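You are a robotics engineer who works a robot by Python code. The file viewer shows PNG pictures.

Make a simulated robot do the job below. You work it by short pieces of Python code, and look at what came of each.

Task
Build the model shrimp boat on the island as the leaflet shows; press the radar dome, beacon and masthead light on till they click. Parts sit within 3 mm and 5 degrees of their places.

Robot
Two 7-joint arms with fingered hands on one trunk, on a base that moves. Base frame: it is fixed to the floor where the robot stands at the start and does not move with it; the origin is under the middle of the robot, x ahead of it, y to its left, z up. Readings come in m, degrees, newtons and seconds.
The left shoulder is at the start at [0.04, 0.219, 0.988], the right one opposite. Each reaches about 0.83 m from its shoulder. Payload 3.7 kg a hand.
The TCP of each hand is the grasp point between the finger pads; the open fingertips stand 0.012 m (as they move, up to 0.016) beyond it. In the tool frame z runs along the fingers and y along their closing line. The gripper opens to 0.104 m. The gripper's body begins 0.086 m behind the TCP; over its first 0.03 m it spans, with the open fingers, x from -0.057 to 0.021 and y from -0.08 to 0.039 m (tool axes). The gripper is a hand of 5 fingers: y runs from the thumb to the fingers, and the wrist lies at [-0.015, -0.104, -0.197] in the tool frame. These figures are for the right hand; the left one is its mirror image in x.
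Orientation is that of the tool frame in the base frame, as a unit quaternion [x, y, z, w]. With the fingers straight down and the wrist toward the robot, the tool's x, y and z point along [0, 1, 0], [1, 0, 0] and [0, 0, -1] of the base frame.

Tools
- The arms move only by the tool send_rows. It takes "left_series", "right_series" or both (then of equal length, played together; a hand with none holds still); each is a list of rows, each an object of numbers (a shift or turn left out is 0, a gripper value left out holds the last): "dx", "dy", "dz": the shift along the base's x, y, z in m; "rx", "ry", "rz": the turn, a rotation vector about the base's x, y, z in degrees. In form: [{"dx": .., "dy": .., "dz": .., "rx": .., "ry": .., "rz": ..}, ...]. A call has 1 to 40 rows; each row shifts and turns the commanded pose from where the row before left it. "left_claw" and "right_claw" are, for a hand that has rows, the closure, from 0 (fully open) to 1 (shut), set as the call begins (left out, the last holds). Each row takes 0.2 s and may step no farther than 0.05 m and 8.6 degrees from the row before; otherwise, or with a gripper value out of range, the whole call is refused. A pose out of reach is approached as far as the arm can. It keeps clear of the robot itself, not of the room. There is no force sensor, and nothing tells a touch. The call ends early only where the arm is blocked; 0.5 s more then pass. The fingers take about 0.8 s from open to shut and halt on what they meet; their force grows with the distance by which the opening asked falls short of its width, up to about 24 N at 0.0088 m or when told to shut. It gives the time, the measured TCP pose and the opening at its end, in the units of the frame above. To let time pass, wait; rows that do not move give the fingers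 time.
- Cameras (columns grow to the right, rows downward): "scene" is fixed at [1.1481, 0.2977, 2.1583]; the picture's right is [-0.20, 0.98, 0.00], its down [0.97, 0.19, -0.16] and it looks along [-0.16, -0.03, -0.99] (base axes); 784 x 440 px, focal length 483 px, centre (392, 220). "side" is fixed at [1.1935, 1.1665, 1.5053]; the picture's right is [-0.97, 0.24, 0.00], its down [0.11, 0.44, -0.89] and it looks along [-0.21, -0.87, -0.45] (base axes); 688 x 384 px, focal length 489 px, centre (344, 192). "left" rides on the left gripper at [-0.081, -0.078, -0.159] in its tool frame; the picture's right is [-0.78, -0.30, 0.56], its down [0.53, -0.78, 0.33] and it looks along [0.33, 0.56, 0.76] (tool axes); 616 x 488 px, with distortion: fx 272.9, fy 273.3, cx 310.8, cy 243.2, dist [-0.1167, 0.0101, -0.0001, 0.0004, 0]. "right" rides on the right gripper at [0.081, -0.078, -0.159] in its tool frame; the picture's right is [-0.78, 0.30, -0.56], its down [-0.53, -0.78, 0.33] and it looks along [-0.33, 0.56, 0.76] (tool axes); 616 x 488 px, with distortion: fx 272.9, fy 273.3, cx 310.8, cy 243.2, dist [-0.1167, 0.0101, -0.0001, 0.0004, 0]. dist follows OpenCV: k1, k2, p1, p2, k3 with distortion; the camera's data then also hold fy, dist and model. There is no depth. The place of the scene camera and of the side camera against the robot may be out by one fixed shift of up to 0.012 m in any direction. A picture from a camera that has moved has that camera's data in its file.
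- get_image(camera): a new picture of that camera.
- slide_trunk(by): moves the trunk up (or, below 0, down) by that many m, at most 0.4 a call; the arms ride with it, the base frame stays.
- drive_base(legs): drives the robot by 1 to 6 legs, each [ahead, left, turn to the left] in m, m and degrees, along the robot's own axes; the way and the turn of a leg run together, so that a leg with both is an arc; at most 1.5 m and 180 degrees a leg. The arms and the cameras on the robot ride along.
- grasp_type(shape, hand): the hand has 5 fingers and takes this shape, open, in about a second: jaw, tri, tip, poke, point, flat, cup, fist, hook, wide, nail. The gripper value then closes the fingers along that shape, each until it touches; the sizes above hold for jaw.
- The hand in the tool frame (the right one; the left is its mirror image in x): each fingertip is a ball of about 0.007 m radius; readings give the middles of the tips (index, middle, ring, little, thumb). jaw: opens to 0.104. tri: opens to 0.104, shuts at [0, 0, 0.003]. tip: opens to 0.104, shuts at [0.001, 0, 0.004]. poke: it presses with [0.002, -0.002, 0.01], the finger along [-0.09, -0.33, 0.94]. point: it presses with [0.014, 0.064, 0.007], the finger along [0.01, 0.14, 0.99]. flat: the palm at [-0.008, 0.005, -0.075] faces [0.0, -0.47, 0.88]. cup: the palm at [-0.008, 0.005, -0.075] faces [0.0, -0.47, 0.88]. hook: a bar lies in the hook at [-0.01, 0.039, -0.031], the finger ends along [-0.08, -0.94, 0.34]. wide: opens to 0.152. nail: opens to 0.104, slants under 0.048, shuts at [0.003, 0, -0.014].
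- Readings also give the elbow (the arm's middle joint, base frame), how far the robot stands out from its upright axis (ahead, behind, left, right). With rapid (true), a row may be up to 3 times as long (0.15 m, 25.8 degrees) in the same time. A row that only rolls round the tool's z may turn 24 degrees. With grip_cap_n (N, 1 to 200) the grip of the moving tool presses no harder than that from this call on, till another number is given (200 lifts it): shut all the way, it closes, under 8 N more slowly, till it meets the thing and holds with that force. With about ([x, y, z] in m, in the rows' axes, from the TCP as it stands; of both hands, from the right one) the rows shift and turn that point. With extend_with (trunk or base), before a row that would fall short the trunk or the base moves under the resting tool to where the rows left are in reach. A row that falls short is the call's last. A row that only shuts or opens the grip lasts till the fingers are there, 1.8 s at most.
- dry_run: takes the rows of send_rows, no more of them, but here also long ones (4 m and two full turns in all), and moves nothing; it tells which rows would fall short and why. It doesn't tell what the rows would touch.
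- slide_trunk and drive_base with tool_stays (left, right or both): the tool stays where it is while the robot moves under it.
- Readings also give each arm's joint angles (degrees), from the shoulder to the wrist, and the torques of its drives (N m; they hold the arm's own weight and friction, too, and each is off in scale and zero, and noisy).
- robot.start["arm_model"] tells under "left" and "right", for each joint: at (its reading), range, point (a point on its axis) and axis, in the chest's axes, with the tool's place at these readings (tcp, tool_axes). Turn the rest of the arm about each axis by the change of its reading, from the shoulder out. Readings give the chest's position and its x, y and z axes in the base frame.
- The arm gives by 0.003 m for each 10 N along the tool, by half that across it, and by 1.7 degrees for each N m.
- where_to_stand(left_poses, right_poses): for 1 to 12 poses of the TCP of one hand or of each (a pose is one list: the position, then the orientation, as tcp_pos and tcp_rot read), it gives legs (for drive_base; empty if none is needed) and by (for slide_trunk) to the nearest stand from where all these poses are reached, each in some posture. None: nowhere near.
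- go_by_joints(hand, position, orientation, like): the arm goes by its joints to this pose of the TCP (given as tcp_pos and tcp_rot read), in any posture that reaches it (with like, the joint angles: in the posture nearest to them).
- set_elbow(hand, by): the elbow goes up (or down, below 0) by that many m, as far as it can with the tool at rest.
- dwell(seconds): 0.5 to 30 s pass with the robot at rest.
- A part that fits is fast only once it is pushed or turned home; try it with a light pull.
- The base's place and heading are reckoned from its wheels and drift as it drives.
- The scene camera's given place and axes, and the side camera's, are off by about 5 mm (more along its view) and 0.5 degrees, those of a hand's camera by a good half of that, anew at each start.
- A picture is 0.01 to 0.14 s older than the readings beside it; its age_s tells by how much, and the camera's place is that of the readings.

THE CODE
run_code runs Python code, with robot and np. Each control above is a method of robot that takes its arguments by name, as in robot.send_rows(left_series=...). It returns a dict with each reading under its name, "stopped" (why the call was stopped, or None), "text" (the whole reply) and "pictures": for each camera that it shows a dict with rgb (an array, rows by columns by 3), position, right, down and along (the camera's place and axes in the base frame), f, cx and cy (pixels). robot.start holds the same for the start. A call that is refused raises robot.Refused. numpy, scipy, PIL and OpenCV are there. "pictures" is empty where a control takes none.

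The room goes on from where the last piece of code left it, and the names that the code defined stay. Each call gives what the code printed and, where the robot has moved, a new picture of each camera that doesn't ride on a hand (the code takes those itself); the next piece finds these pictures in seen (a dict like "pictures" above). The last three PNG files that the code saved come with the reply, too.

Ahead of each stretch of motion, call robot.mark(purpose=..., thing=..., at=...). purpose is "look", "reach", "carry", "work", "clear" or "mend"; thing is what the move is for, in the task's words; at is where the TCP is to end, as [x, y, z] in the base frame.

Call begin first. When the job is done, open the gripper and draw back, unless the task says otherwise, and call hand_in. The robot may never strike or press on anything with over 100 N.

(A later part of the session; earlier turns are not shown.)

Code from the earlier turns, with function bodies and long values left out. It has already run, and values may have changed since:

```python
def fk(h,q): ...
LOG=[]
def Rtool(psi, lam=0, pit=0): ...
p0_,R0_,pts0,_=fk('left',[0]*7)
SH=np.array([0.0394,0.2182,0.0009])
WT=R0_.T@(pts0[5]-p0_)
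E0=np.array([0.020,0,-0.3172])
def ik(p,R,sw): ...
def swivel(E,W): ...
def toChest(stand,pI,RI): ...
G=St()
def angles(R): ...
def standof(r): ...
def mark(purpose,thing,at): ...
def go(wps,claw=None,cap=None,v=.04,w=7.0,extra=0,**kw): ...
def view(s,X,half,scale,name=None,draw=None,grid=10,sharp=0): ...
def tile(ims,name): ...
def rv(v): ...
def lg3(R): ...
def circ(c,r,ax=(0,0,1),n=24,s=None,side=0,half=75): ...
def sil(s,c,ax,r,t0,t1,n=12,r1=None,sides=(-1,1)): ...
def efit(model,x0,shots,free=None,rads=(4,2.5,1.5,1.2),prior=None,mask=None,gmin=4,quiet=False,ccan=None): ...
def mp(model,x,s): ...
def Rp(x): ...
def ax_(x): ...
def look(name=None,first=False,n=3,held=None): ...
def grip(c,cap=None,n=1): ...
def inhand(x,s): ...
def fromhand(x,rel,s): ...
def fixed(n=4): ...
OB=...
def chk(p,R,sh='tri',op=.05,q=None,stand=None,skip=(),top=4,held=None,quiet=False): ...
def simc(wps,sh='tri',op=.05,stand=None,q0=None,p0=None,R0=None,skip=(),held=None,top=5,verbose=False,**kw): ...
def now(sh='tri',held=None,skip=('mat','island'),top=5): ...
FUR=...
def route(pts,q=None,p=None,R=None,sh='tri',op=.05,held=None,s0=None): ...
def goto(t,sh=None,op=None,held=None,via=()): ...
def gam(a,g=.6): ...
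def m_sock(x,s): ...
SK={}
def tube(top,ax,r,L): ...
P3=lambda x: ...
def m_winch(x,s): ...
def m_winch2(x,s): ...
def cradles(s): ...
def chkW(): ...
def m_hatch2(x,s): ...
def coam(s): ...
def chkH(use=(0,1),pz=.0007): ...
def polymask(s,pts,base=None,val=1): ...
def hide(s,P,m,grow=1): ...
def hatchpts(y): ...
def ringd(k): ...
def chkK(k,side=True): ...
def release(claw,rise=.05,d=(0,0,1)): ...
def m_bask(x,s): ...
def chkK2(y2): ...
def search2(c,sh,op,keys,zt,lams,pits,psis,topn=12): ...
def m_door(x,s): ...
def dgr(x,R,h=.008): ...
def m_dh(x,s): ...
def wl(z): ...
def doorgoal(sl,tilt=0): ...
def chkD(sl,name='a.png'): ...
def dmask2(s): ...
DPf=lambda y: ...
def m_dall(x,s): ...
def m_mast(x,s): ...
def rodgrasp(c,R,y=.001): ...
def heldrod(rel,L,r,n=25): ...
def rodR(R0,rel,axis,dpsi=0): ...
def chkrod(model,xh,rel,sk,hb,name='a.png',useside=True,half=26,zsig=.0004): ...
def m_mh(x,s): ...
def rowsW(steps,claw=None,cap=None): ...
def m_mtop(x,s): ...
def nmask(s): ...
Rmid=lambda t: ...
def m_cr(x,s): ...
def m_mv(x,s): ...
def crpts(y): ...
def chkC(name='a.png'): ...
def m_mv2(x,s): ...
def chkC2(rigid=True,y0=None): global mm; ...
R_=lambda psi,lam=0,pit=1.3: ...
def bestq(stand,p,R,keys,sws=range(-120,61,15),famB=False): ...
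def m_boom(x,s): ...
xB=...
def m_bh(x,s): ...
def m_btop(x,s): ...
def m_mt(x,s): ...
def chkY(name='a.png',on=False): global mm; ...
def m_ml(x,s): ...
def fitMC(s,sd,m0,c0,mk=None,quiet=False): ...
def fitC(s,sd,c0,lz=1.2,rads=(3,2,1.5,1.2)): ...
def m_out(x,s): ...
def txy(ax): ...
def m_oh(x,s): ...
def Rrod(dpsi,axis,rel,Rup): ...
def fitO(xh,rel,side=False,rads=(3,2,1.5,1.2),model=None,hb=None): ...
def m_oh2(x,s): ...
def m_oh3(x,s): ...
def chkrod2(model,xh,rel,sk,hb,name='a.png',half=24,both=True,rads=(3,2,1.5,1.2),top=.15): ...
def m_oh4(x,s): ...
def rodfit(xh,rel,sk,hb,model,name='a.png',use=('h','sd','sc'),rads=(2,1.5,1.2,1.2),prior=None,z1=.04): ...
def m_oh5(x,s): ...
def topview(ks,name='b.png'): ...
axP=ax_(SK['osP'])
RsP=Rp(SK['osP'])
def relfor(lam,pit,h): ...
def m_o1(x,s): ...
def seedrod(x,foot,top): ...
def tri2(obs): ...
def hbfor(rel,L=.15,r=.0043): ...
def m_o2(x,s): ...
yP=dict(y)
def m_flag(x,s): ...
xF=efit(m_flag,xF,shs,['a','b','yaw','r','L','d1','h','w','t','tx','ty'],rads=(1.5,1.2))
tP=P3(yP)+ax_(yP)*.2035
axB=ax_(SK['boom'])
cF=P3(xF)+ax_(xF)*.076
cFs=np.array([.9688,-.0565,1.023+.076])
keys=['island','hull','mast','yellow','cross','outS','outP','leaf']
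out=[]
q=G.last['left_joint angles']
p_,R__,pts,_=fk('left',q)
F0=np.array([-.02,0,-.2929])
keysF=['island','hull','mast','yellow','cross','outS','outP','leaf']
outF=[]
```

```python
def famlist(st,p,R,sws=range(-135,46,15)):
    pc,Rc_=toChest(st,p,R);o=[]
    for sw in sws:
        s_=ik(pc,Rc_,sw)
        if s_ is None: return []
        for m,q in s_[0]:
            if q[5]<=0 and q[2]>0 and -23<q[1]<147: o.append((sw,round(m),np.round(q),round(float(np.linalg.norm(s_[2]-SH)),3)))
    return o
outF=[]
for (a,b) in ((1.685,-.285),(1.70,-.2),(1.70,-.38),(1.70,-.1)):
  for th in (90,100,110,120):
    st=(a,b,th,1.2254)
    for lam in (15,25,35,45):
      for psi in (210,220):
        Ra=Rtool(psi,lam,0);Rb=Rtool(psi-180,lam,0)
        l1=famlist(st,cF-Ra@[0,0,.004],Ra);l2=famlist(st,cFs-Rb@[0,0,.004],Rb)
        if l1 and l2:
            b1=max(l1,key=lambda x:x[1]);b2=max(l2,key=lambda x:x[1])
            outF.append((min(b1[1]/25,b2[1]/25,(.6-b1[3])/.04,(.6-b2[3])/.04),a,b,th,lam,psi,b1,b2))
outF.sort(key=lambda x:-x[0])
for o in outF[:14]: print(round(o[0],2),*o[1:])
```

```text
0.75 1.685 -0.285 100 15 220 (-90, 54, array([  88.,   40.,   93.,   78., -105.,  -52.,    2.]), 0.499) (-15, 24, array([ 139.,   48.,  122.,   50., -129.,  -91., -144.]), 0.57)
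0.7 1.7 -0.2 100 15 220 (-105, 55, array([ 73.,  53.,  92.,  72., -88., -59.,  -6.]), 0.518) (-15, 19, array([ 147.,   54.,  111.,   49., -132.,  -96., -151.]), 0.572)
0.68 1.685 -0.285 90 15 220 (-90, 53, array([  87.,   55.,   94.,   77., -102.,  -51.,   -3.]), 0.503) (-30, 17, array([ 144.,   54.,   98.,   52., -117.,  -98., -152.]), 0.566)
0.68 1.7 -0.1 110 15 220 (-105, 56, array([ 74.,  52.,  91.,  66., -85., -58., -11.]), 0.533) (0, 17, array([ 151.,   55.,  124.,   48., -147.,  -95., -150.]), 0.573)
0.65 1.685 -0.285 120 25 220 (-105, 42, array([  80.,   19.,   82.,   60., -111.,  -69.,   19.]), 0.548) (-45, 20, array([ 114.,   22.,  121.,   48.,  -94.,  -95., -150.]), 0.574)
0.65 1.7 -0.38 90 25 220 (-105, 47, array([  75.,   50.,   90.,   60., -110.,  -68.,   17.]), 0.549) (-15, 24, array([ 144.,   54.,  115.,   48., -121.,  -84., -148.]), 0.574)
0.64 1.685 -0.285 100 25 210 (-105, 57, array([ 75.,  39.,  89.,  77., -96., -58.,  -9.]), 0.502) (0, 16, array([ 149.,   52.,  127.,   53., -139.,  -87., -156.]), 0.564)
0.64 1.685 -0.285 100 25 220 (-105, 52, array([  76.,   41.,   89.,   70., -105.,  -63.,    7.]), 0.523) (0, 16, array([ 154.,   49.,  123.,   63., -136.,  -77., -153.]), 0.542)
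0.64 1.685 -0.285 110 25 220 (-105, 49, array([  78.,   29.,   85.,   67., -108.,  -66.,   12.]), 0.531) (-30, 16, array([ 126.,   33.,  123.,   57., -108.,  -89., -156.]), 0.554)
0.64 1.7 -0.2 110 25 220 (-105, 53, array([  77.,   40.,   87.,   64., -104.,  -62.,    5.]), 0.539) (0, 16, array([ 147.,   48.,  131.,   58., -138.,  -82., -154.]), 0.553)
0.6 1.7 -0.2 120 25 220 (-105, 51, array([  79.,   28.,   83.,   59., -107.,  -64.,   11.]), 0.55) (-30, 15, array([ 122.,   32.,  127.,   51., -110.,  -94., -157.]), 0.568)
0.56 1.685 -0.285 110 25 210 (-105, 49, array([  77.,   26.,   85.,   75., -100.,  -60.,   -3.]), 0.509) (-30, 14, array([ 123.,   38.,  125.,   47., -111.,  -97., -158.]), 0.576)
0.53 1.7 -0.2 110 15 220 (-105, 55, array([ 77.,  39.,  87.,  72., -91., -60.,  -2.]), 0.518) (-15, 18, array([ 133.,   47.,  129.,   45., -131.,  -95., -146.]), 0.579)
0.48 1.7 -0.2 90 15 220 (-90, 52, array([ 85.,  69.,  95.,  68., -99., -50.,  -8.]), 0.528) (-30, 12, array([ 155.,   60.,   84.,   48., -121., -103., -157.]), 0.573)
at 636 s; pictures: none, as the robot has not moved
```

```python
MB=(1.73,-.17,105,1.227)
upP=axP
wr=[(G.p+upP*.03,G.R),(G.p+upP*.066,G.R),(np.array([.85,.09,1.255]),Rtool(203,4,-14)),(np.array([.90,.01,1.26]),Rtool(205,0,-4)),(np.array([.96,-.03,1.245]),Rtool(208,0,0))]
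qr,pr,Rr=simc(wr,'tri',.045,skip=('mat','island'),v=.035)
route([(1.70,.37,131),MB[:3]],q=qr,p=pr,R=Rr)
cB=np.array([.989,-.3238,.9335])
for psi in (165,180,195):
    Rg=Rtool(psi,0,1);pg=rodgrasp(cB+[0,0,.108],Rg,.001)
    rel=(Rg.T@(cB-pg),Rg.T);print(psi,'pick',bestq(MB,pg,Rg,keysF,famB=True));chk(pg,Rg,'tri',.04,skip=('mat',))
    for psi2 in (150,165,180,200):
        R=Rrod(0,axB,rel,Rtool(psi2,0,1));p=P3(SK['boom'])-axB*.021-R@rel[0]
        if psi==180: print('  place',psi2,angles(R),np.round(p,3),bestq(MB,p,R,keysF,famB=True));chk(p,R,'tri',.045,skip=('mat',))
```

```text
rows 10 margin [ 32.  52.  74.  50.  61.  25. 110.] dmax 0.566 end q [138.  40.  58.  77. -93. -76. -62.] sw -65 | outP/ring@0 15.4 cross/thumb@0 28.9 yellow/thumb@0 61.3 mast/thumb@0 63.8 funnel/thumb@0 114.5
[-0.219 -0.039 -7.4  ] base centre to isl 0.261 | arm ('yellow', 'thumb') 154 hand ends [ 1.08 -0.08  1.25]
[ -0.495   0.229 -26.   ] base centre to st1 0.298 | arm ('boomcap', 'thumb') 159 hand ends [ 0.97 -0.3   1.25]
165 pick (np.float64(1.7330842609170656), -60, 43, 258, np.float64(0.455), array([127.,  52.,  81.,  91., -72., -69., -96.]))
boomcap/ring 14.9 boom/index 16.1 cloth/middle 51.1 flag/middle 59.6
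180 pick (np.float64(1.8321767029127796), -75, 46, 204, np.float64(0.438), array([108.,  49.,  86.,  96., -63., -69., -80.]))
boomcap/ring 14.9 boom/index 16.1 cloth/middle 51.4 flag/middle 56.1
  place 150 [155.23 -31.39  17.52] [0.97  0.056 1.114] (np.float64(1.5342621908970346), -45, 38, 168, np.float64(0.46), array([124.,  27., 109.,  90., -56., -69., -80.]))
door2/thumb 50.4 winch/thumb 55.0 crS/thumb 56.9 knob/thumb 58.7
  place 165 [168.19 -34.16   9.37] [0.97  0.056 1.114] (np.float64(1.7172455137487328), -60, 43, 160, np.float64(0.45), array([114.,  20., 102.,  93., -52., -68., -58.]))
door2/thumb 53.7 winch/thumb 57.4 door1/middle 58.7 crS/thumb 59.6
  place 180 [-179.43  -35.      0.82] [0.97  0.056 1.114] (np.float64(1.5724992058781546), -60, 39, 152, np.float64(0.449), array([115.,  16., 102.,  93., -61., -59., -40.]))
door1/middle 54.2 winch/middle 57.5 door2/thumb 58.5 crP/middle 59.8
  place 200 [-162.84  -33.24  -10.48] [0.97  0.056 1.114] (np.float64(1.4930585942231818), -45, 37, 145, np.float64(0.462), array([126.,  16., 110.,  89., -88., -40., -10.]))
door1/middle 50.7 winch/middle 54.7 knob/middle 56.6 crP/middle 56.7
195 pick (np.float64(1.8179956481086277), -90, 45, 171, np.float64(0.429), array([ 92.,  45.,  88.,  99., -60., -69., -59.]))
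boomcap/ring 14.9 boom/index 16.1 cloth/index 51.1 flag/middle 55.2
at 636 s; pictures: none, as the robot has not moved
```

```python
mark('clear','outrigger',wr[-1][0])
r=rowsW([upP*0,upP*0.0002],claw=.56,cap=200)
s=look();sc,sd=fixed(6)
x=dict(yP);x.update(ty=np.radians(-23.8),t0=.028);c=P3(SK['osP'])-ax_(x)*.021;x.update(a=c[0],b=c[1],z=c[2]);T0=.022
yP=efit(m_o2,x,[s,sc],['a','b','z','tx','ty'],rads=(3,2,1.5,1.2),prior=dict(a=.002,b=.002,z=.005))
print('foot',np.round(RsP.T@(P3(yP)-P3(SK['osP']))*1e3,2),'tilt',np.round(np.degrees(RsP.T@ax_(yP))[:2],2),'top',P3(yP)+ax_(yP)*.2035)
tile([gam(view(s,P3(yP)+ax_(yP)*.14,(75,45),9,draw=[mp(m_o2,yP,s),mp(m_sock,SK['osP'],s)]),.7)],'b.png')
OB['outP']=tube(P3(yP)+ax_(yP)*.2035,ax_(yP),.0042,.185);now()
```

```text
t 637.7 stop None tcp [0.8684 0.1449 1.1692] [-157.5     7.01  -20.05] err [-0.5  1.3 -1.2] w 0.0431 J [111.4, 27.5, 74.0, 72.6, -100.0, -84.0, -43.1] sw -84 d 0.515 leaf 0.337 stand [  1.518   0.498 138.4     1.227]
shot 270 {'g': 651, 'd': 42} med 0.07 sd [0.07 0.04 0.03] TCP [0.8693 0.1432 1.1691] [-157.43    6.95  -20.1 ] vs cmd [ 0.38 -0.33 -1.3 ] [ 0.05 -0.04  0.04]
fit n [93, 60] med 0.27 a=928.0(0.5) b=142.3(0.5) z=1020.1(0.7) tx=0.06°(0.34) ty=-23.71°(0.18)
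foot [ -0.13  -0.63 -24.  ] tilt [-1.71 -0.06] top [0.8461 0.1421 1.2064]
crop 270 u=X/9+251.5 v=Y/9+250.5 (1350, 810)
outP/index 12.5 cross/thumb 26.1 yellow/thumb 58.6 mast/thumb 61.0 funnel/thumb 106.4
at 638 s; pictures: scene, side, b.png
```

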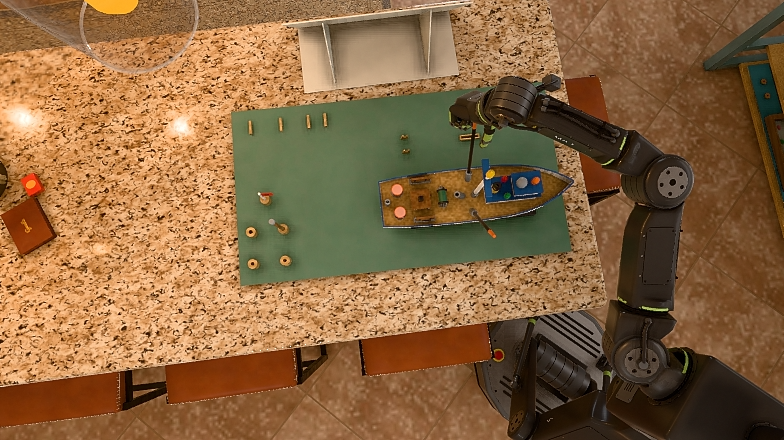

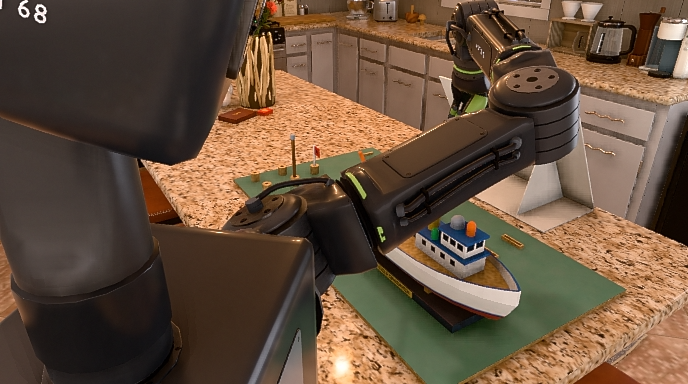

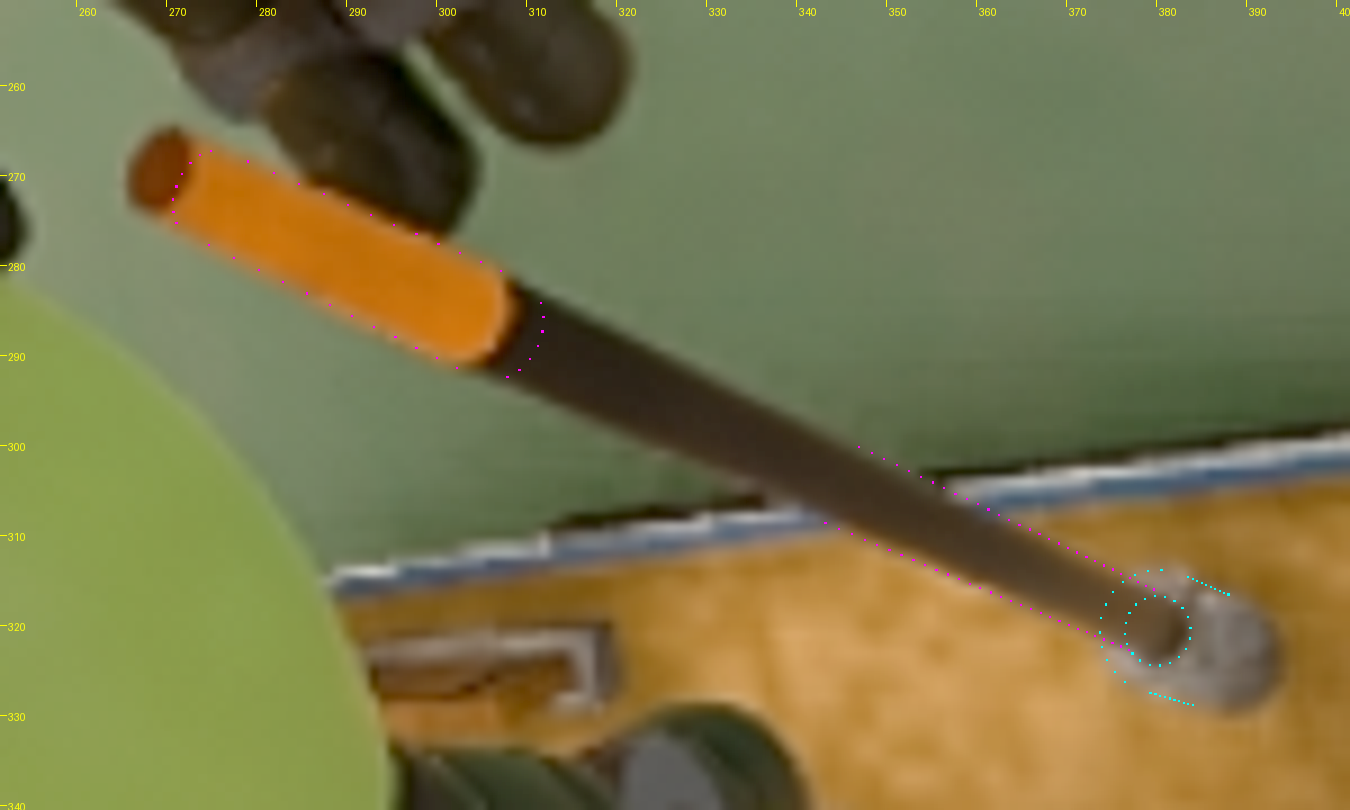

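```python
x=dict(yP);c=P3(yP)+ax_(yP)*.0036;x.update(a=c[0],b=c[1],z=c[2])
yP=efit(m_o2,x,[s,sc],['a','b','z','tx','ty'],rads=(2,1.5,1.2),prior=dict(a=.002,b=.002,z=.005))
print('foot',np.round(RsP.T@(P3(yP)-P3(SK['osP']))*1e3,2),'tilt',np.round(np.degrees(RsP.T@ax_(yP))[:2],2),'top',P3(yP)+ax_(yP)*.2035)
tile([gam(view(s,P3(yP)+ax_(yP)*.14,(75,45),7,draw=[mp(m_o2,yP,s),mp(m_sock,SK['osP'],s)]),.7)],'b.png')
OB['outP']=tube(P3(yP)+ax_(yP)*.2035,ax_(yP),.0042,.185)
upP=ax_(yP)
wr=[(G.p+upP*.03,G.R),(G.p+upP*.068,G.R),(np.array([.848,.09,1.258]),Rtool(203,4,-14)),(np.array([.90,.01,1.26]),Rtool(205,0,-4)),(np.array([.96,-.03,1.245]),Rtool(208,0,0))]
simc(wr,'tri',.045,skip=('mat','island'),v=.035)
r=go(wr,v=.035)
mark('reach','boom',cB+[0,0,.112])
r=goto(MB[:3],via=[(1.70,.37,131)])
s1=look(first=True)
```

```text
fit n [98, 60] med 0.19 a=926.5(0.5) b=142.7(0.5) z=1023.7(0.6) tx=0.43°(0.34) ty=-23.87°(0.18)
foot [ -0.12  -0.18 -20.15] tilt [-1.87 -0.41] top [0.8442 0.1413 1.2098]
crop 270 u=X/7+248.5 v=Y/7+249.5 (1050, 630)
rows 10 margin [ 32.  52.  74.  48.  61.  25. 110.] dmax 0.569 end q [138.  40.  58.  77. -93. -76. -62.] sw -65 | outP/index@0 13.0 cross/thumb@0 28.8 yellow/thumb@0 61.3 mast/thumb@0 63.8 funnel/thumb@0 113.8
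t 640.2 stop None tcp [ 0.96   -0.0302  1.2448] [-152.13    0.      0.  ] err [ 0.  -0.2 -0.2] w 0.0431 J [139.2, 40.0, 57.4, 77.1, -93.1, -75.8, -62.4] sw -64 d 0.502 leaf 0.504 stand [  1.519   0.498 138.413   1.227]
[-0.219 -0.039 -7.413] base centre to isl 0.261 | arm ('yellow', 'thumb') 155 hand ends [ 1.08 -0.08  1.25]
[ -0.495   0.229 -26.   ] base centre to st1 0.298 | arm ('boomcap', 'thumb') 159 hand ends [ 0.97 -0.3   1.25]
drive t 645.2 None 
t 645.2 stop None tcp [ 0.9607 -0.29    1.2448] [174.12  -0.31  -0.19] err [0. 0. 0.] w 0.0431 J [139.3, 40.2, 57.4, 76.8, -93.0, -75.9, -62.3] sw -64 d 0.503 leaf 0.507 stand [  1.719  -0.158 104.613   1.228]
shot 271 {'g': 479, 'd': 0} med 0.10 sd [0.17 0.09 0.09] TCP [ 0.9677 -0.3094  1.2445] [174.28  -0.22  -0.08] vs cmd [-2.45 -8.83 -0.29] [-0.07  0.12  0.16]
at 645 s; pictures: scene, side, b.png
```

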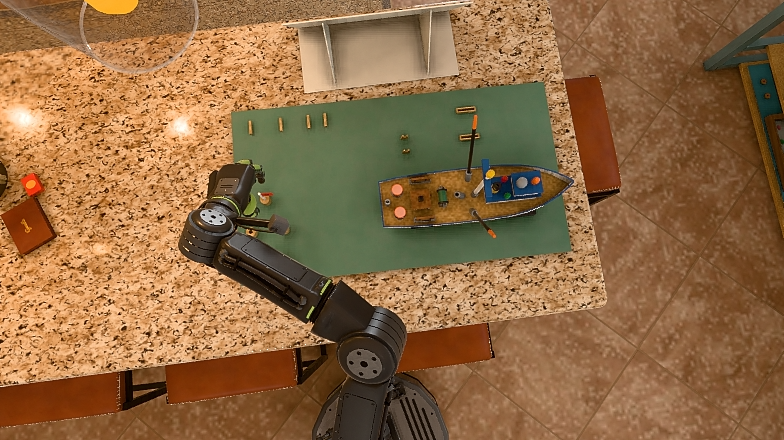

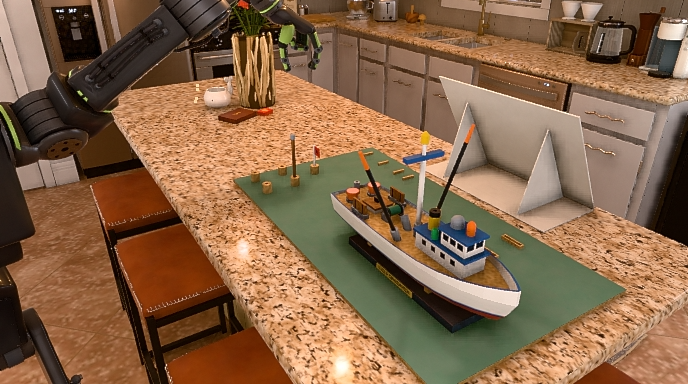

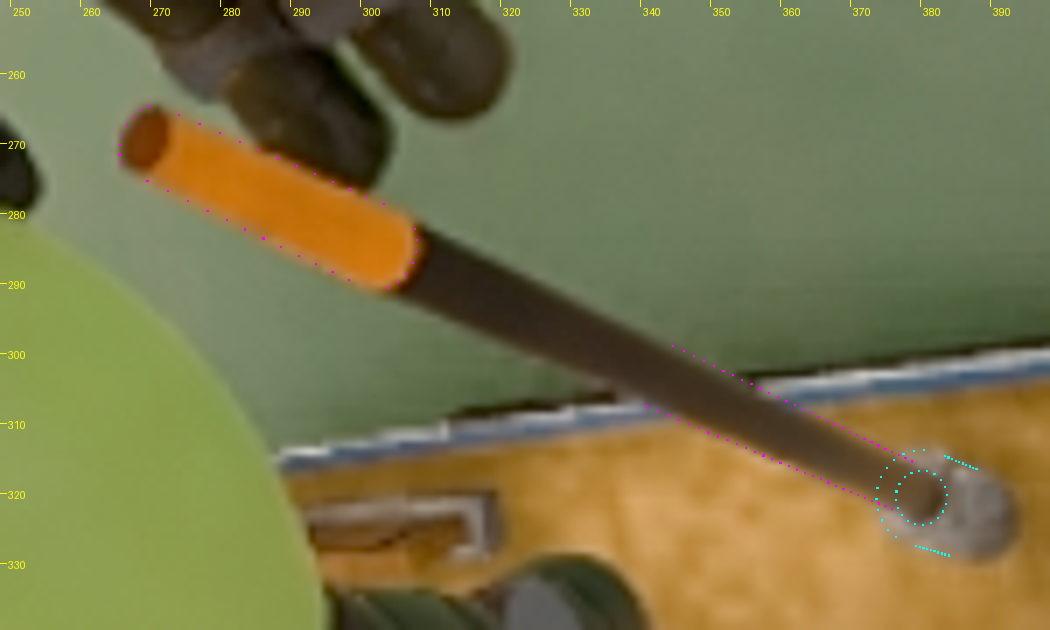

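```python
RgB=Rtool(176,0,1);pgB=rodgrasp(cB+[0,0,.105],RgB,.001);ppre=pgB+[0,0,.06]
wps=[(ppre+[-.005,.004,.05],RgB),(ppre,RgB)]
simc(wps,'tri',.04,skip=('mat','island'))
r=go(wps,claw=.62)
s=look();sc,sd=fixed(5)
x=dict(xB);x.update(a=.989,b=-.3238,tx=0.,ty=0.)
xb=efit(m_boom,x,[s1,s,sd],['a','b','tx','ty'],rads=(5,3,2,1.5,1.2))
xb=efit(m_boom,xb,[s1,s,sd],['a','b','tx','ty','r','r2','L','hc'],rads=(1.5,1.2))
cg=P3(xb)+ax_(xb)*.105;print(cg)
tile([gam(view(s,P3(xb)+ax_(xb)*.1,(60,55),7,draw=[mp(m_boom,xb,s)]),.7),gam(view(s1,P3(xb)+ax_(xb)*.09,(30,38),10,draw=[mp(m_boom,xb,s1)]),.7)],'a.png')
```

```text
rows 5 margin [32. 64. 72. 49. 72. 41. 89.] dmax 0.494 end q [133.  44.  75.  95. -79. -62. -83.] sw -57 | boomcap/index@4 24.3 boom/index@4 25.6 cloth/middle@4 91.7 flag/middle@4 95.1 h_mast/thumb@4 136.4
t 646.6 stop None tcp [ 0.9881 -0.3232  1.1024] [175.66  -0.09   0.81] err [-2.   0.9 -0.1] w 0.0385 J [133.0, 43.7, 74.6, 95.7, -79.3, -62.4, -83.8] sw -57 d 0.439 leaf 0.494 stand [  1.726  -0.175 104.764   1.228]
shot 272 {'g': 317, 'd': 0} med 0.09 sd [0.11 0.23 0.11] TCP [ 0.99   -0.3228  1.1017] [175.81  -0.04   0.86] vs cmd [-0.04  1.32 -0.78] [ 0.03 -0.14 -0.19]
fit n [78, 75, 72] med 0.16 a=989.3(0.6) b=-325.0(0.7) tx=-0.67°(0.31) ty=0.29°(0.26)
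fit n [77, 79, 72] med 0.14 a=989.3(0.7) b=-324.9(0.8) tx=-0.72°(0.38) ty=0.42°(0.32) r=4.2(0.1) r2=6.1(0.1) L=140.8(0.6) hc=11.5(0.6)
[ 0.9901 -0.3236  1.0385]
crop 272 u=X/7+294.5 v=Y/7+257.5 (840, 770)
crop 271 u=X/10+372.5 v=Y/10+307.5 (600, 760)
at 647 s; pictures: scene, side, a.png
```

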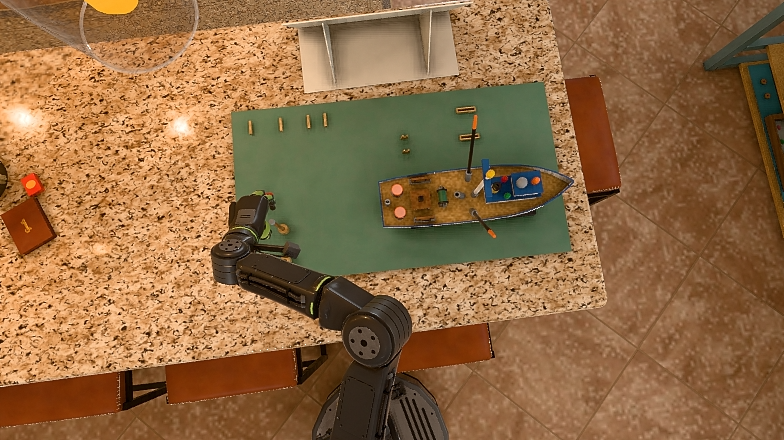

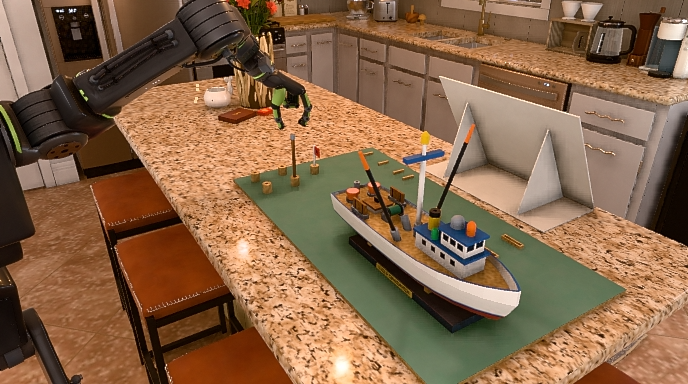

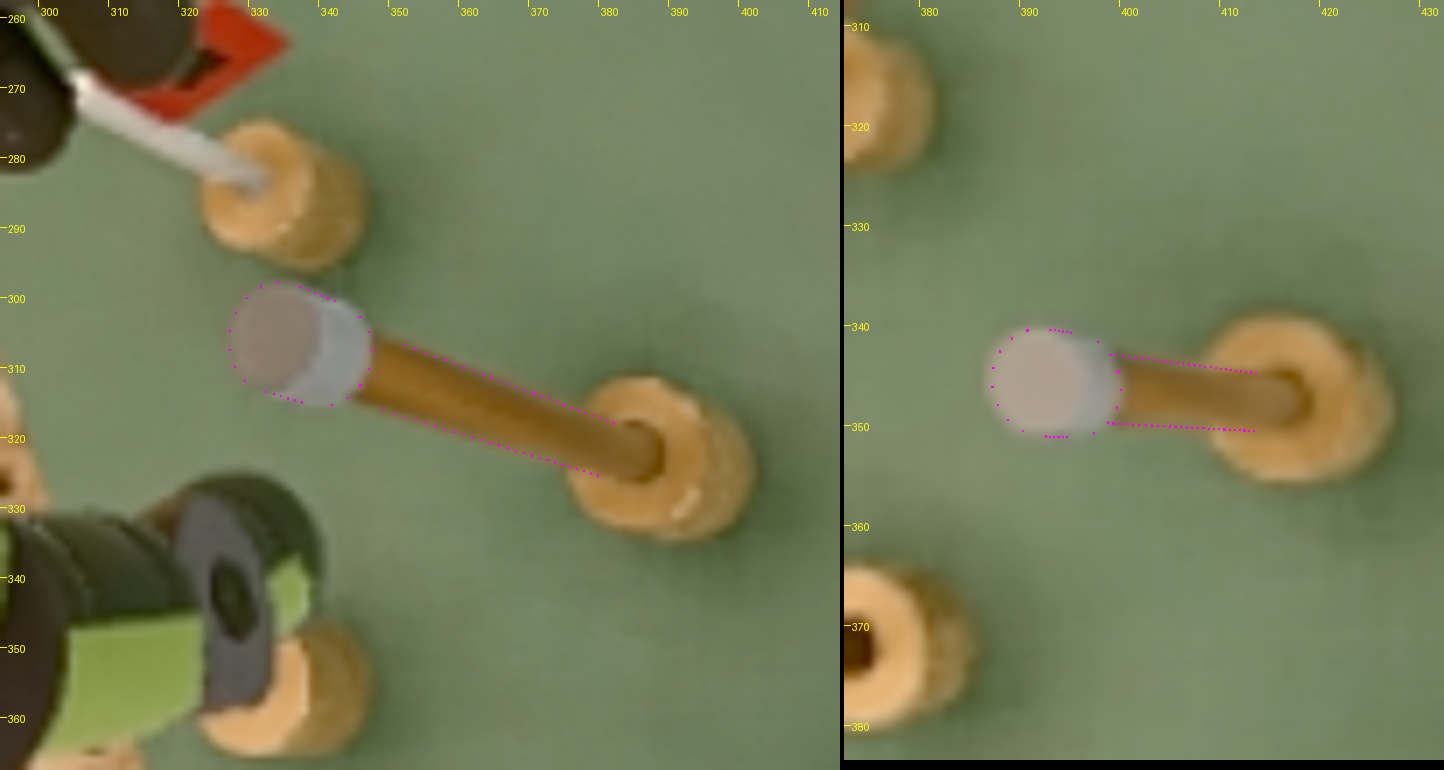

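```python
pgB=rodgrasp(cg,RgB,y=.0008)
r=go([(pgB+[0,0,.03],RgB),(pgB,RgB)],v=.022,claw=.68)
s=look();e=G.R.T@(cg-G.p);print(np.round(e*1e3,1))
if abs(e[0])<.0015 and abs(e[1]-.0008)<.002:
    r=grip(1,3)
    s=look();relB=inhand(xb,s);print(relB[0],relB[1][:,2])
    mark('carry','boom',[.97,.056,1.114])
    r=rowsW([[0,0,.003],[0,0,.007],[0,0,.01],[0,0,.012],[0,0,.02],[0,0,.03],[0,0,.02]])
    hbB=hbfor(relB,.1,.0045);s=look(held=hbB);sc,sd=fixed(6);y0=fromhand(xb,relB,s);y0['yaw']=0
    def m_b2(x,s):
        ax=ax_(x);c=P3(x);L=x['L']
        if 'dist' in s: return sil(s,c,ax,x['r'],T0+.006,.075,30)+([circ(c,x['r'],ax,24,s,1,80)] if T0<=0 else [])+[circ(c+ax*L,x['r2'],ax,16,s,-1,45)]
        return sil(s,c,ax,x['r'],T0+.006,.085,26)+([circ(c,x['r'],ax,14,s,1,55)] if T0<=0 and s['id'].startswith('side') else [])
    T0=0
    y=efit(m_b2,y0,[s,sd],['a','b','z','tx','ty'],rads=(5,3,2,1.5,1.2),prior=dict(z=.002))
    r_=inhand(y,s);print(r_[0],r_[1][:,2],r_[0]+r_[1][:,2]*.105, G.last['left_fingertips'])
    tile([gam(view(s,P3(y)+ax_(y)*.09,(60,45),9,draw=[mp(m_b2,y,s)]),.7),gam(view(sd,P3(y)+ax_(y)*.07,(18,35),11,draw=[mp(m_b2,y,sd)]),.7)],'a.png')
```

```text
t 647.9 stop None tcp [ 0.9923 -0.324   1.0427] [176.27  -0.05   1.22] err [ 1.4 -0.2  0.2] w 0.0335 J [130.8, 47.6, 82.7, 97.6, -71.9, -57.4, -91.5] sw -54 d 0.432 leaf 0.487 stand [  1.727  -0.174 104.808   1.228]
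shot 273 {'g': 268, 'd': 0} med 0.11 sd [0.1  0.16 0.11] TCP [ 0.9909 -0.3239  1.0437] [176.24   0.02   1.17] vs cmd [-0.01 -0.09  1.27] [-0.01  0.17  0.24]
[-0.3  0.8  5.3]
t 649.8 stop None tcp [ 0.9916 -0.3243  1.0424] [176.26  -0.05   1.22] err [ 0.7 -0.3 -1.3] w 0.0001 J [130.8, 47.6, 82.7, 97.7, -71.9, -57.5, -91.6] sw -54 d 0.432 leaf 0.487 stand [  1.727  -0.174 104.793   1.228]
tips [[-0.0085, 0.0019, 0.0038], [0.0086, 0.0063, 0.0043], [0.0249, -0.0069, -0.0599], [0.0363, -0.0083, -0.0648], [0.0, -0.0101, 0.0031]]
shot 274 {'g': 312, 'd': 0} med 0.10 sd [0.1  0.14 0.11] TCP [ 0.9914 -0.3245  1.0436] [176.25   0.04   1.15] vs cmd [ 0.47 -0.62 -0.11] [-0.02 -0.01  0.02]
[ 0.0004 -0.0002  0.1102] [-0.0124  0.0136 -0.9998]
t 651.8 stop None tcp [ 0.9917 -0.3235  1.1463] [176.25  -0.14   1.29] err [0.3 1.  0.7] w 0.0001 J [134.9, 41.2, 68.5, 93.8, -83.6, -66.0, -78.6] sw -59 d 0.446 leaf 0.507 stand [  1.726  -0.175 104.787   1.227]
shot 275 {'g': 347, 'd': 0} med 0.08 sd [0.13 0.17 0.13] TCP [ 0.9916 -0.3245  1.1457] [176.28  -0.06   1.17] vs cmd [0.2  0.01 0.07] [0.1  0.01 0.03]
fit n [17, 53] med 0.19 a=989.3(0.6) b=-323.1(0.7) z=1033.2(0.7) tx=1.17°(0.33) ty=-1.91°(0.31)
[-0.0011  0.0001  0.1126] [ 0.0215  0.0523 -0.9984] [0.0011 0.0056 0.0077] [[-0.0087, -0.0014, 0.0022], [0.0097, 0.0036, 0.0039], [0.0249, -0.0058, -0.0607], [0.0354, -0.0068, -0.0669], [0.0004, -0.0066, 0.002]]
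crop 275 u=X/9+267.5 v=Y/9+252.5 (1080, 810)
crop side* u=X/11+273.5 v=Y/11+86.5 (396, 770)
at 652 s; pictures: scene, side, a.png
```

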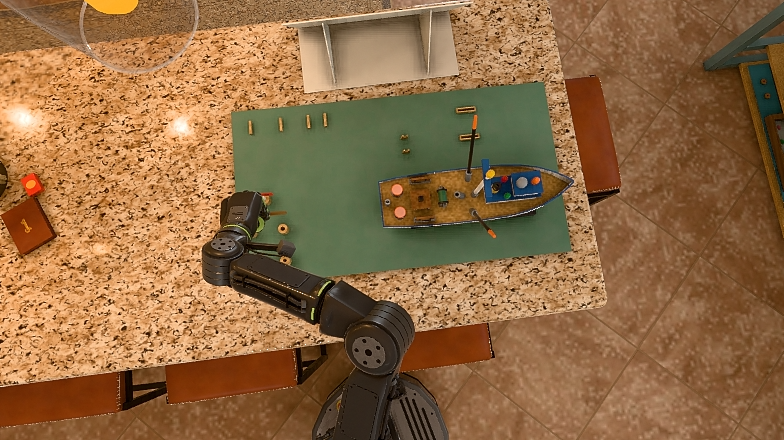

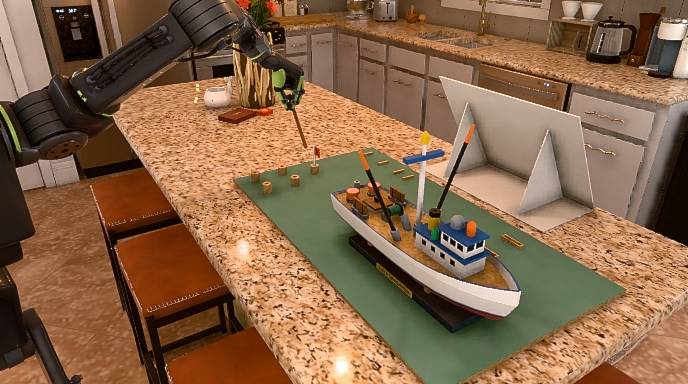

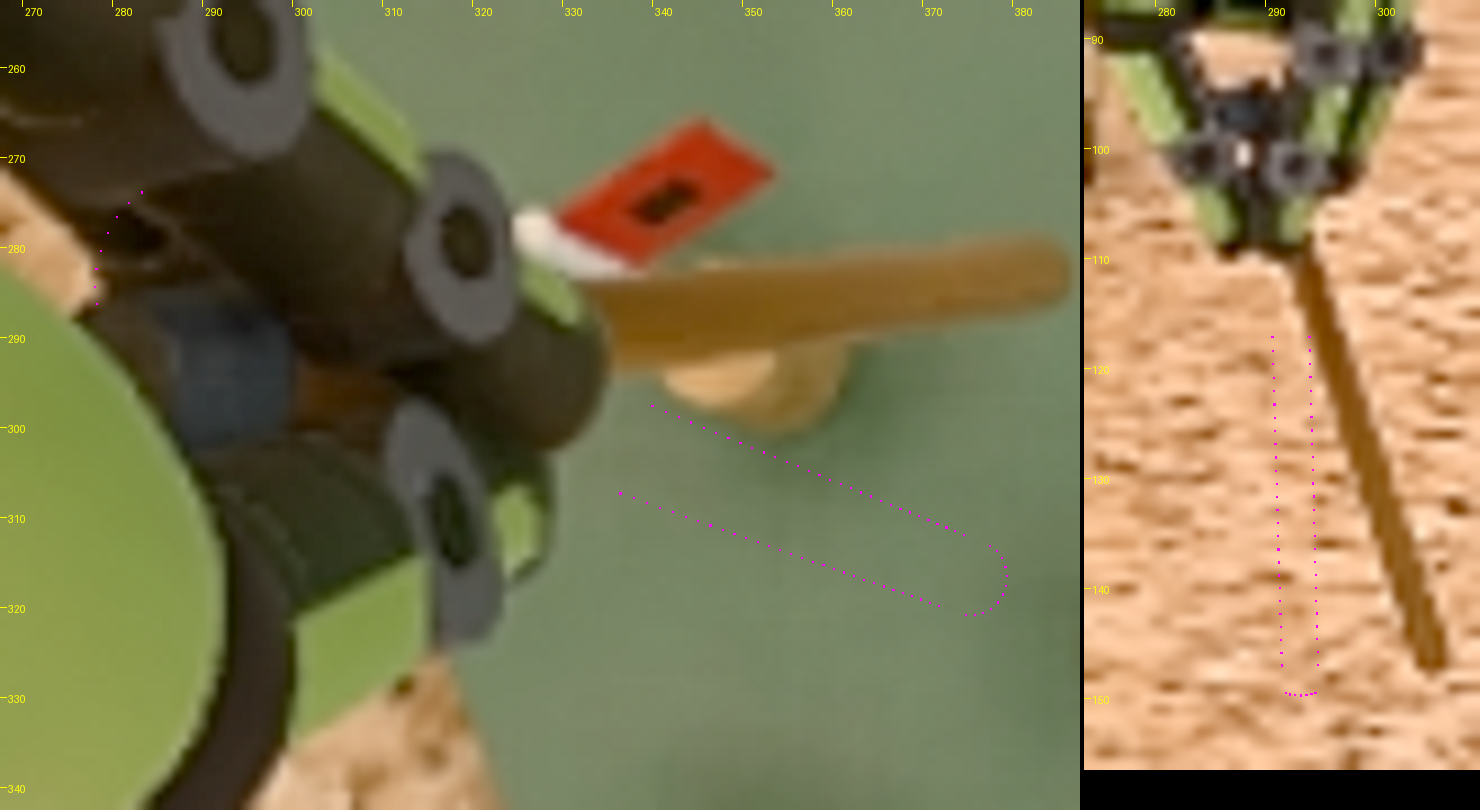

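```python
ft=tri2([(s,(382,282.5)),(sd,(305,146.5))]);tp=tri2([(s,(283,293)),(sd,(288,95))]);print(ft,tp,np.linalg.norm(ft-tp))
def m_b2(x,s):
    ax=ax_(x);c=P3(x);L=x['L']
    if 'dist' in s: return sil(s,c,ax,x['r'],T0+.006,.072,30)+([circ(c,x['r'],ax,24,s,1,80)] if T0<=0 else [])+[circ(c+ax*(L-x['hc']),x['r2'],ax,14,s,1,50)]
    return sil(s,c,ax,x['r'],T0+.006,.085,26)+([circ(c,x['r'],ax,14,s,1,55)] if T0<=0 and s['id'].startswith('side') else [])
y=efit(m_b2,seedrod(y0,ft,tp),[s,sd],['a','b','z','tx','ty'],rads=(3,2,1.5,1.2),prior=dict(z=.003))
r_=inhand(y,s);print(r_[0],r_[1][:,2],r_[0]+r_[1][:,2]*.105,r_[0]+r_[1][:,2]*.135)
tile([gam(view(s,P3(y)+ax_(y)*.09,(60,45),9,draw=[mp(m_b2,y,s),mp(m_boom,y,s)]),.6),gam(view(sd,P3(y)+ax_(y)*.07,(18,35),11,draw=[mp(m_b2,y,sd)]),.7)],'a.png')
```

```text
[ 0.967  -0.2971  1.0451] [ 0.9913 -0.3296  1.175 ] 0.13608445114439918
code22:16: RuntimeWarning: invalid value encountered in sqrt
  return [line(c+ax*t0+r*(k*d+sg*np.sqrt(1-k*k)*w),c+ax*t1+(r1 or r)*(k*d+sg*np.sqrt(1-k*k)*w),n,0) for sg in sides]
fit n [77, 59] med 0.15 a=966.5(0.3) b=-297.1(0.2) z=1042.1(0.6) tx=14.12°(0.17) ty=10.71°(0.15)
[-0.0257  0.0246  0.1042] [ 0.2291 -0.1798 -0.9566] [-0.0016  0.0058  0.0037] [ 0.0053  0.0004 -0.025 ]
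crop 275 u=X/9+268.5 v=Y/9+243.5 (1080, 810)
crop side* u=X/11+277.5 v=Y/11+85.5 (396, 770)
at 652 s; pictures: a.png
```

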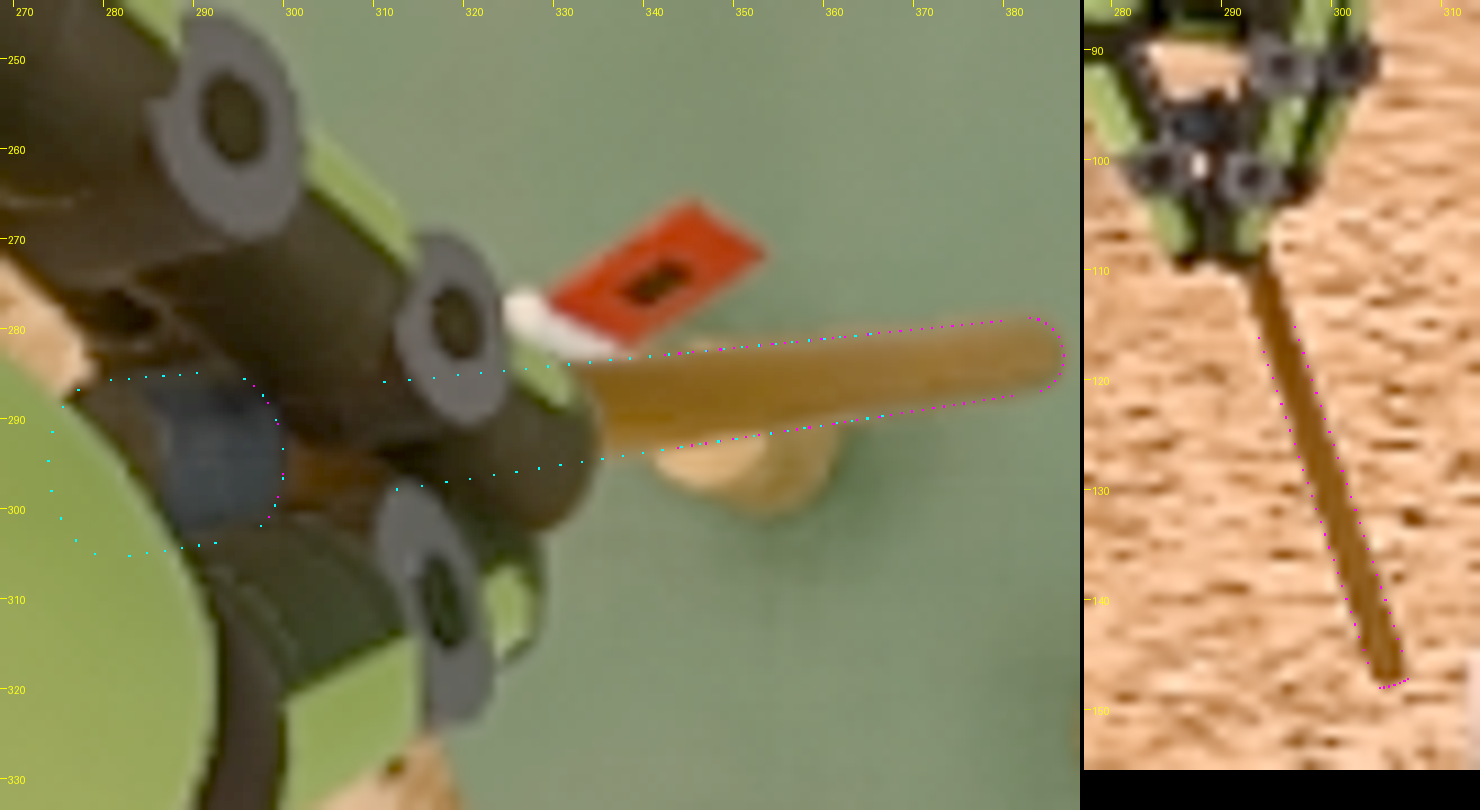

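```python
relB=r_;xhB=dict(y);hbB=hbfor(relB,.1,.0045);heldB=heldrod(relB,.141,.0045)
OB.pop('boom',None);OB.pop('boomcap',None)
for psi in (160,175,190):
    Rn=rodR(Rtool(psi,-20,8),relB,axB);pn=P3(SK['boom'])+axB*.009-Rn@relB[0]
    print(psi,angles(Rn),np.round(pn,4),bestq(standof(G.last),pn,Rn,keysF,famB=True));chk(pn-axB*.03,Rn,'tri',.045,skip=('mat',))
Rn=rodR(Rtool(172,-20,8),relB,axB);pn=P3(SK['boom'])+axB*.009-Rn@relB[0]
sl=lambda t:rv(lg3(Rn@G.R.T)*t)@G.R
wps=[(np.array([.99,-.25,1.19]),sl(.2)),(np.array([.982,-.1,1.205]),sl(.7)),(pn+axB*.045,Rn),(pn+axB*.014,Rn),(pn,Rn)]
simc(wps,'tri',.001,skip=('mat','island'),held=heldB,v=.03)
```

```text
160 [159.04 -19.52   1.77] [0.9737 0.0384 1.136 ] (np.float64(1.7058938000055488), -60, 43, 174, np.float64(0.48), array([119.,  20.,  97.,  84., -76., -66., -53.]))
door2/thumb 53.8 winch/middle 54.0 door1/middle 55.3 crP/middle 57.3
175 [168.97 -21.44  -4.94] [0.974  0.0392 1.1365] (np.float64(1.6847708014403429), -60, 42, 170, np.float64(0.488), array([119.,  19.,  97.,  82., -84., -64., -36.]))
winch/middle 51.9 door1/middle 52.1 crP/middle 54.9 door2/thumb 57.6
190 [179.05 -22.19 -12.02] [0.9742 0.0401 1.1371] (np.float64(1.697212946306018), -60, 42, 167, np.float64(0.5), array([119.,  19.,  97.,  78., -92., -64., -18.]))
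door1/middle 49.8 winch/middle 50.2 crP/middle 52.8 knob/middle 57.2
rows 15 margin [36. 42. 52. 51. 74. 42. 96.] dmax 0.489 end q [117.  19.  95.  82. -80. -66. -39.] sw -62 | bs/held@14 9.0 winch/held@14 13.5 crS/held@14 21.5 crP/held@14 21.7 axle/held@14 22.9
at 652 s; pictures: none, as the robot has not moved
```

```python
r=go(wps,v=.03)
T0=0
y,s,sd,sc=rodfit(xhB,relB,'boom',hbB,m_b2,use=('h','sd'),rads=(3,2,1.5,1.2))
tile([gam(view(s,P3(y)+ax_(y)*.08,(65,45),9,draw=[mp(m_b2,y,s),mp(m_sock,SK['boom'],s)]),.6)],'b.png')
```

```text
t 655.3 stop None tcp [0.9747 0.0406 1.1353] [167.11 -21.01  -3.7 ] err [ 0.8  1.6 -1.1] w 0.0001 J [117.2, 18.5, 94.4, 83.0, -80.1, -66.3, -39.1] sw -63 d 0.484 leaf 0.442 stand [  1.726  -0.175 104.791   1.227]
shot 276 {'g': 467, 'd': 96} med 0.12 sd [0.07 0.07 0.06] TCP [0.9746 0.042  1.1366] [167.12 -20.9   -3.71] vs cmd [0.6  2.94 0.2 ] [-0.28 -0.09  0.11]
fit n [62, 58] med 0.17 a=973.4(0.4) b=106.6(0.4) z=1046.7(0.5) tx=33.96°(0.24) ty=-3.08°(0.30)
fit n [20] med 0.15 a=968.8(0.2) b=108.6(0.2)
in hand [-26.9  21.3 105.3] was [-25.7  24.6 104.2]
rigid foot vs socket: map [0.61 1.98 7.47] seen [1.04 1.85 7.56] tilt [-0.01  0.28]
fit   foot vs socket: map [4.24 2.41 6.72] seen [4.67 2.28 6.81] tilt [-2.9   1.01]
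crop 276 u=X/15+357.5 v=Y/15+256.5 (780, 780)
crop side* u=X/12+379.5 v=Y/12+161.5 (384, 792)
crop scene* u=X/15+438.5 v=Y/15+166.5 (420, 780)
crop 276 u=X/9+272.5 v=Y/9+241.5 (1170, 810)
at 655 s; pictures: scene, side, a.png, b.png
```

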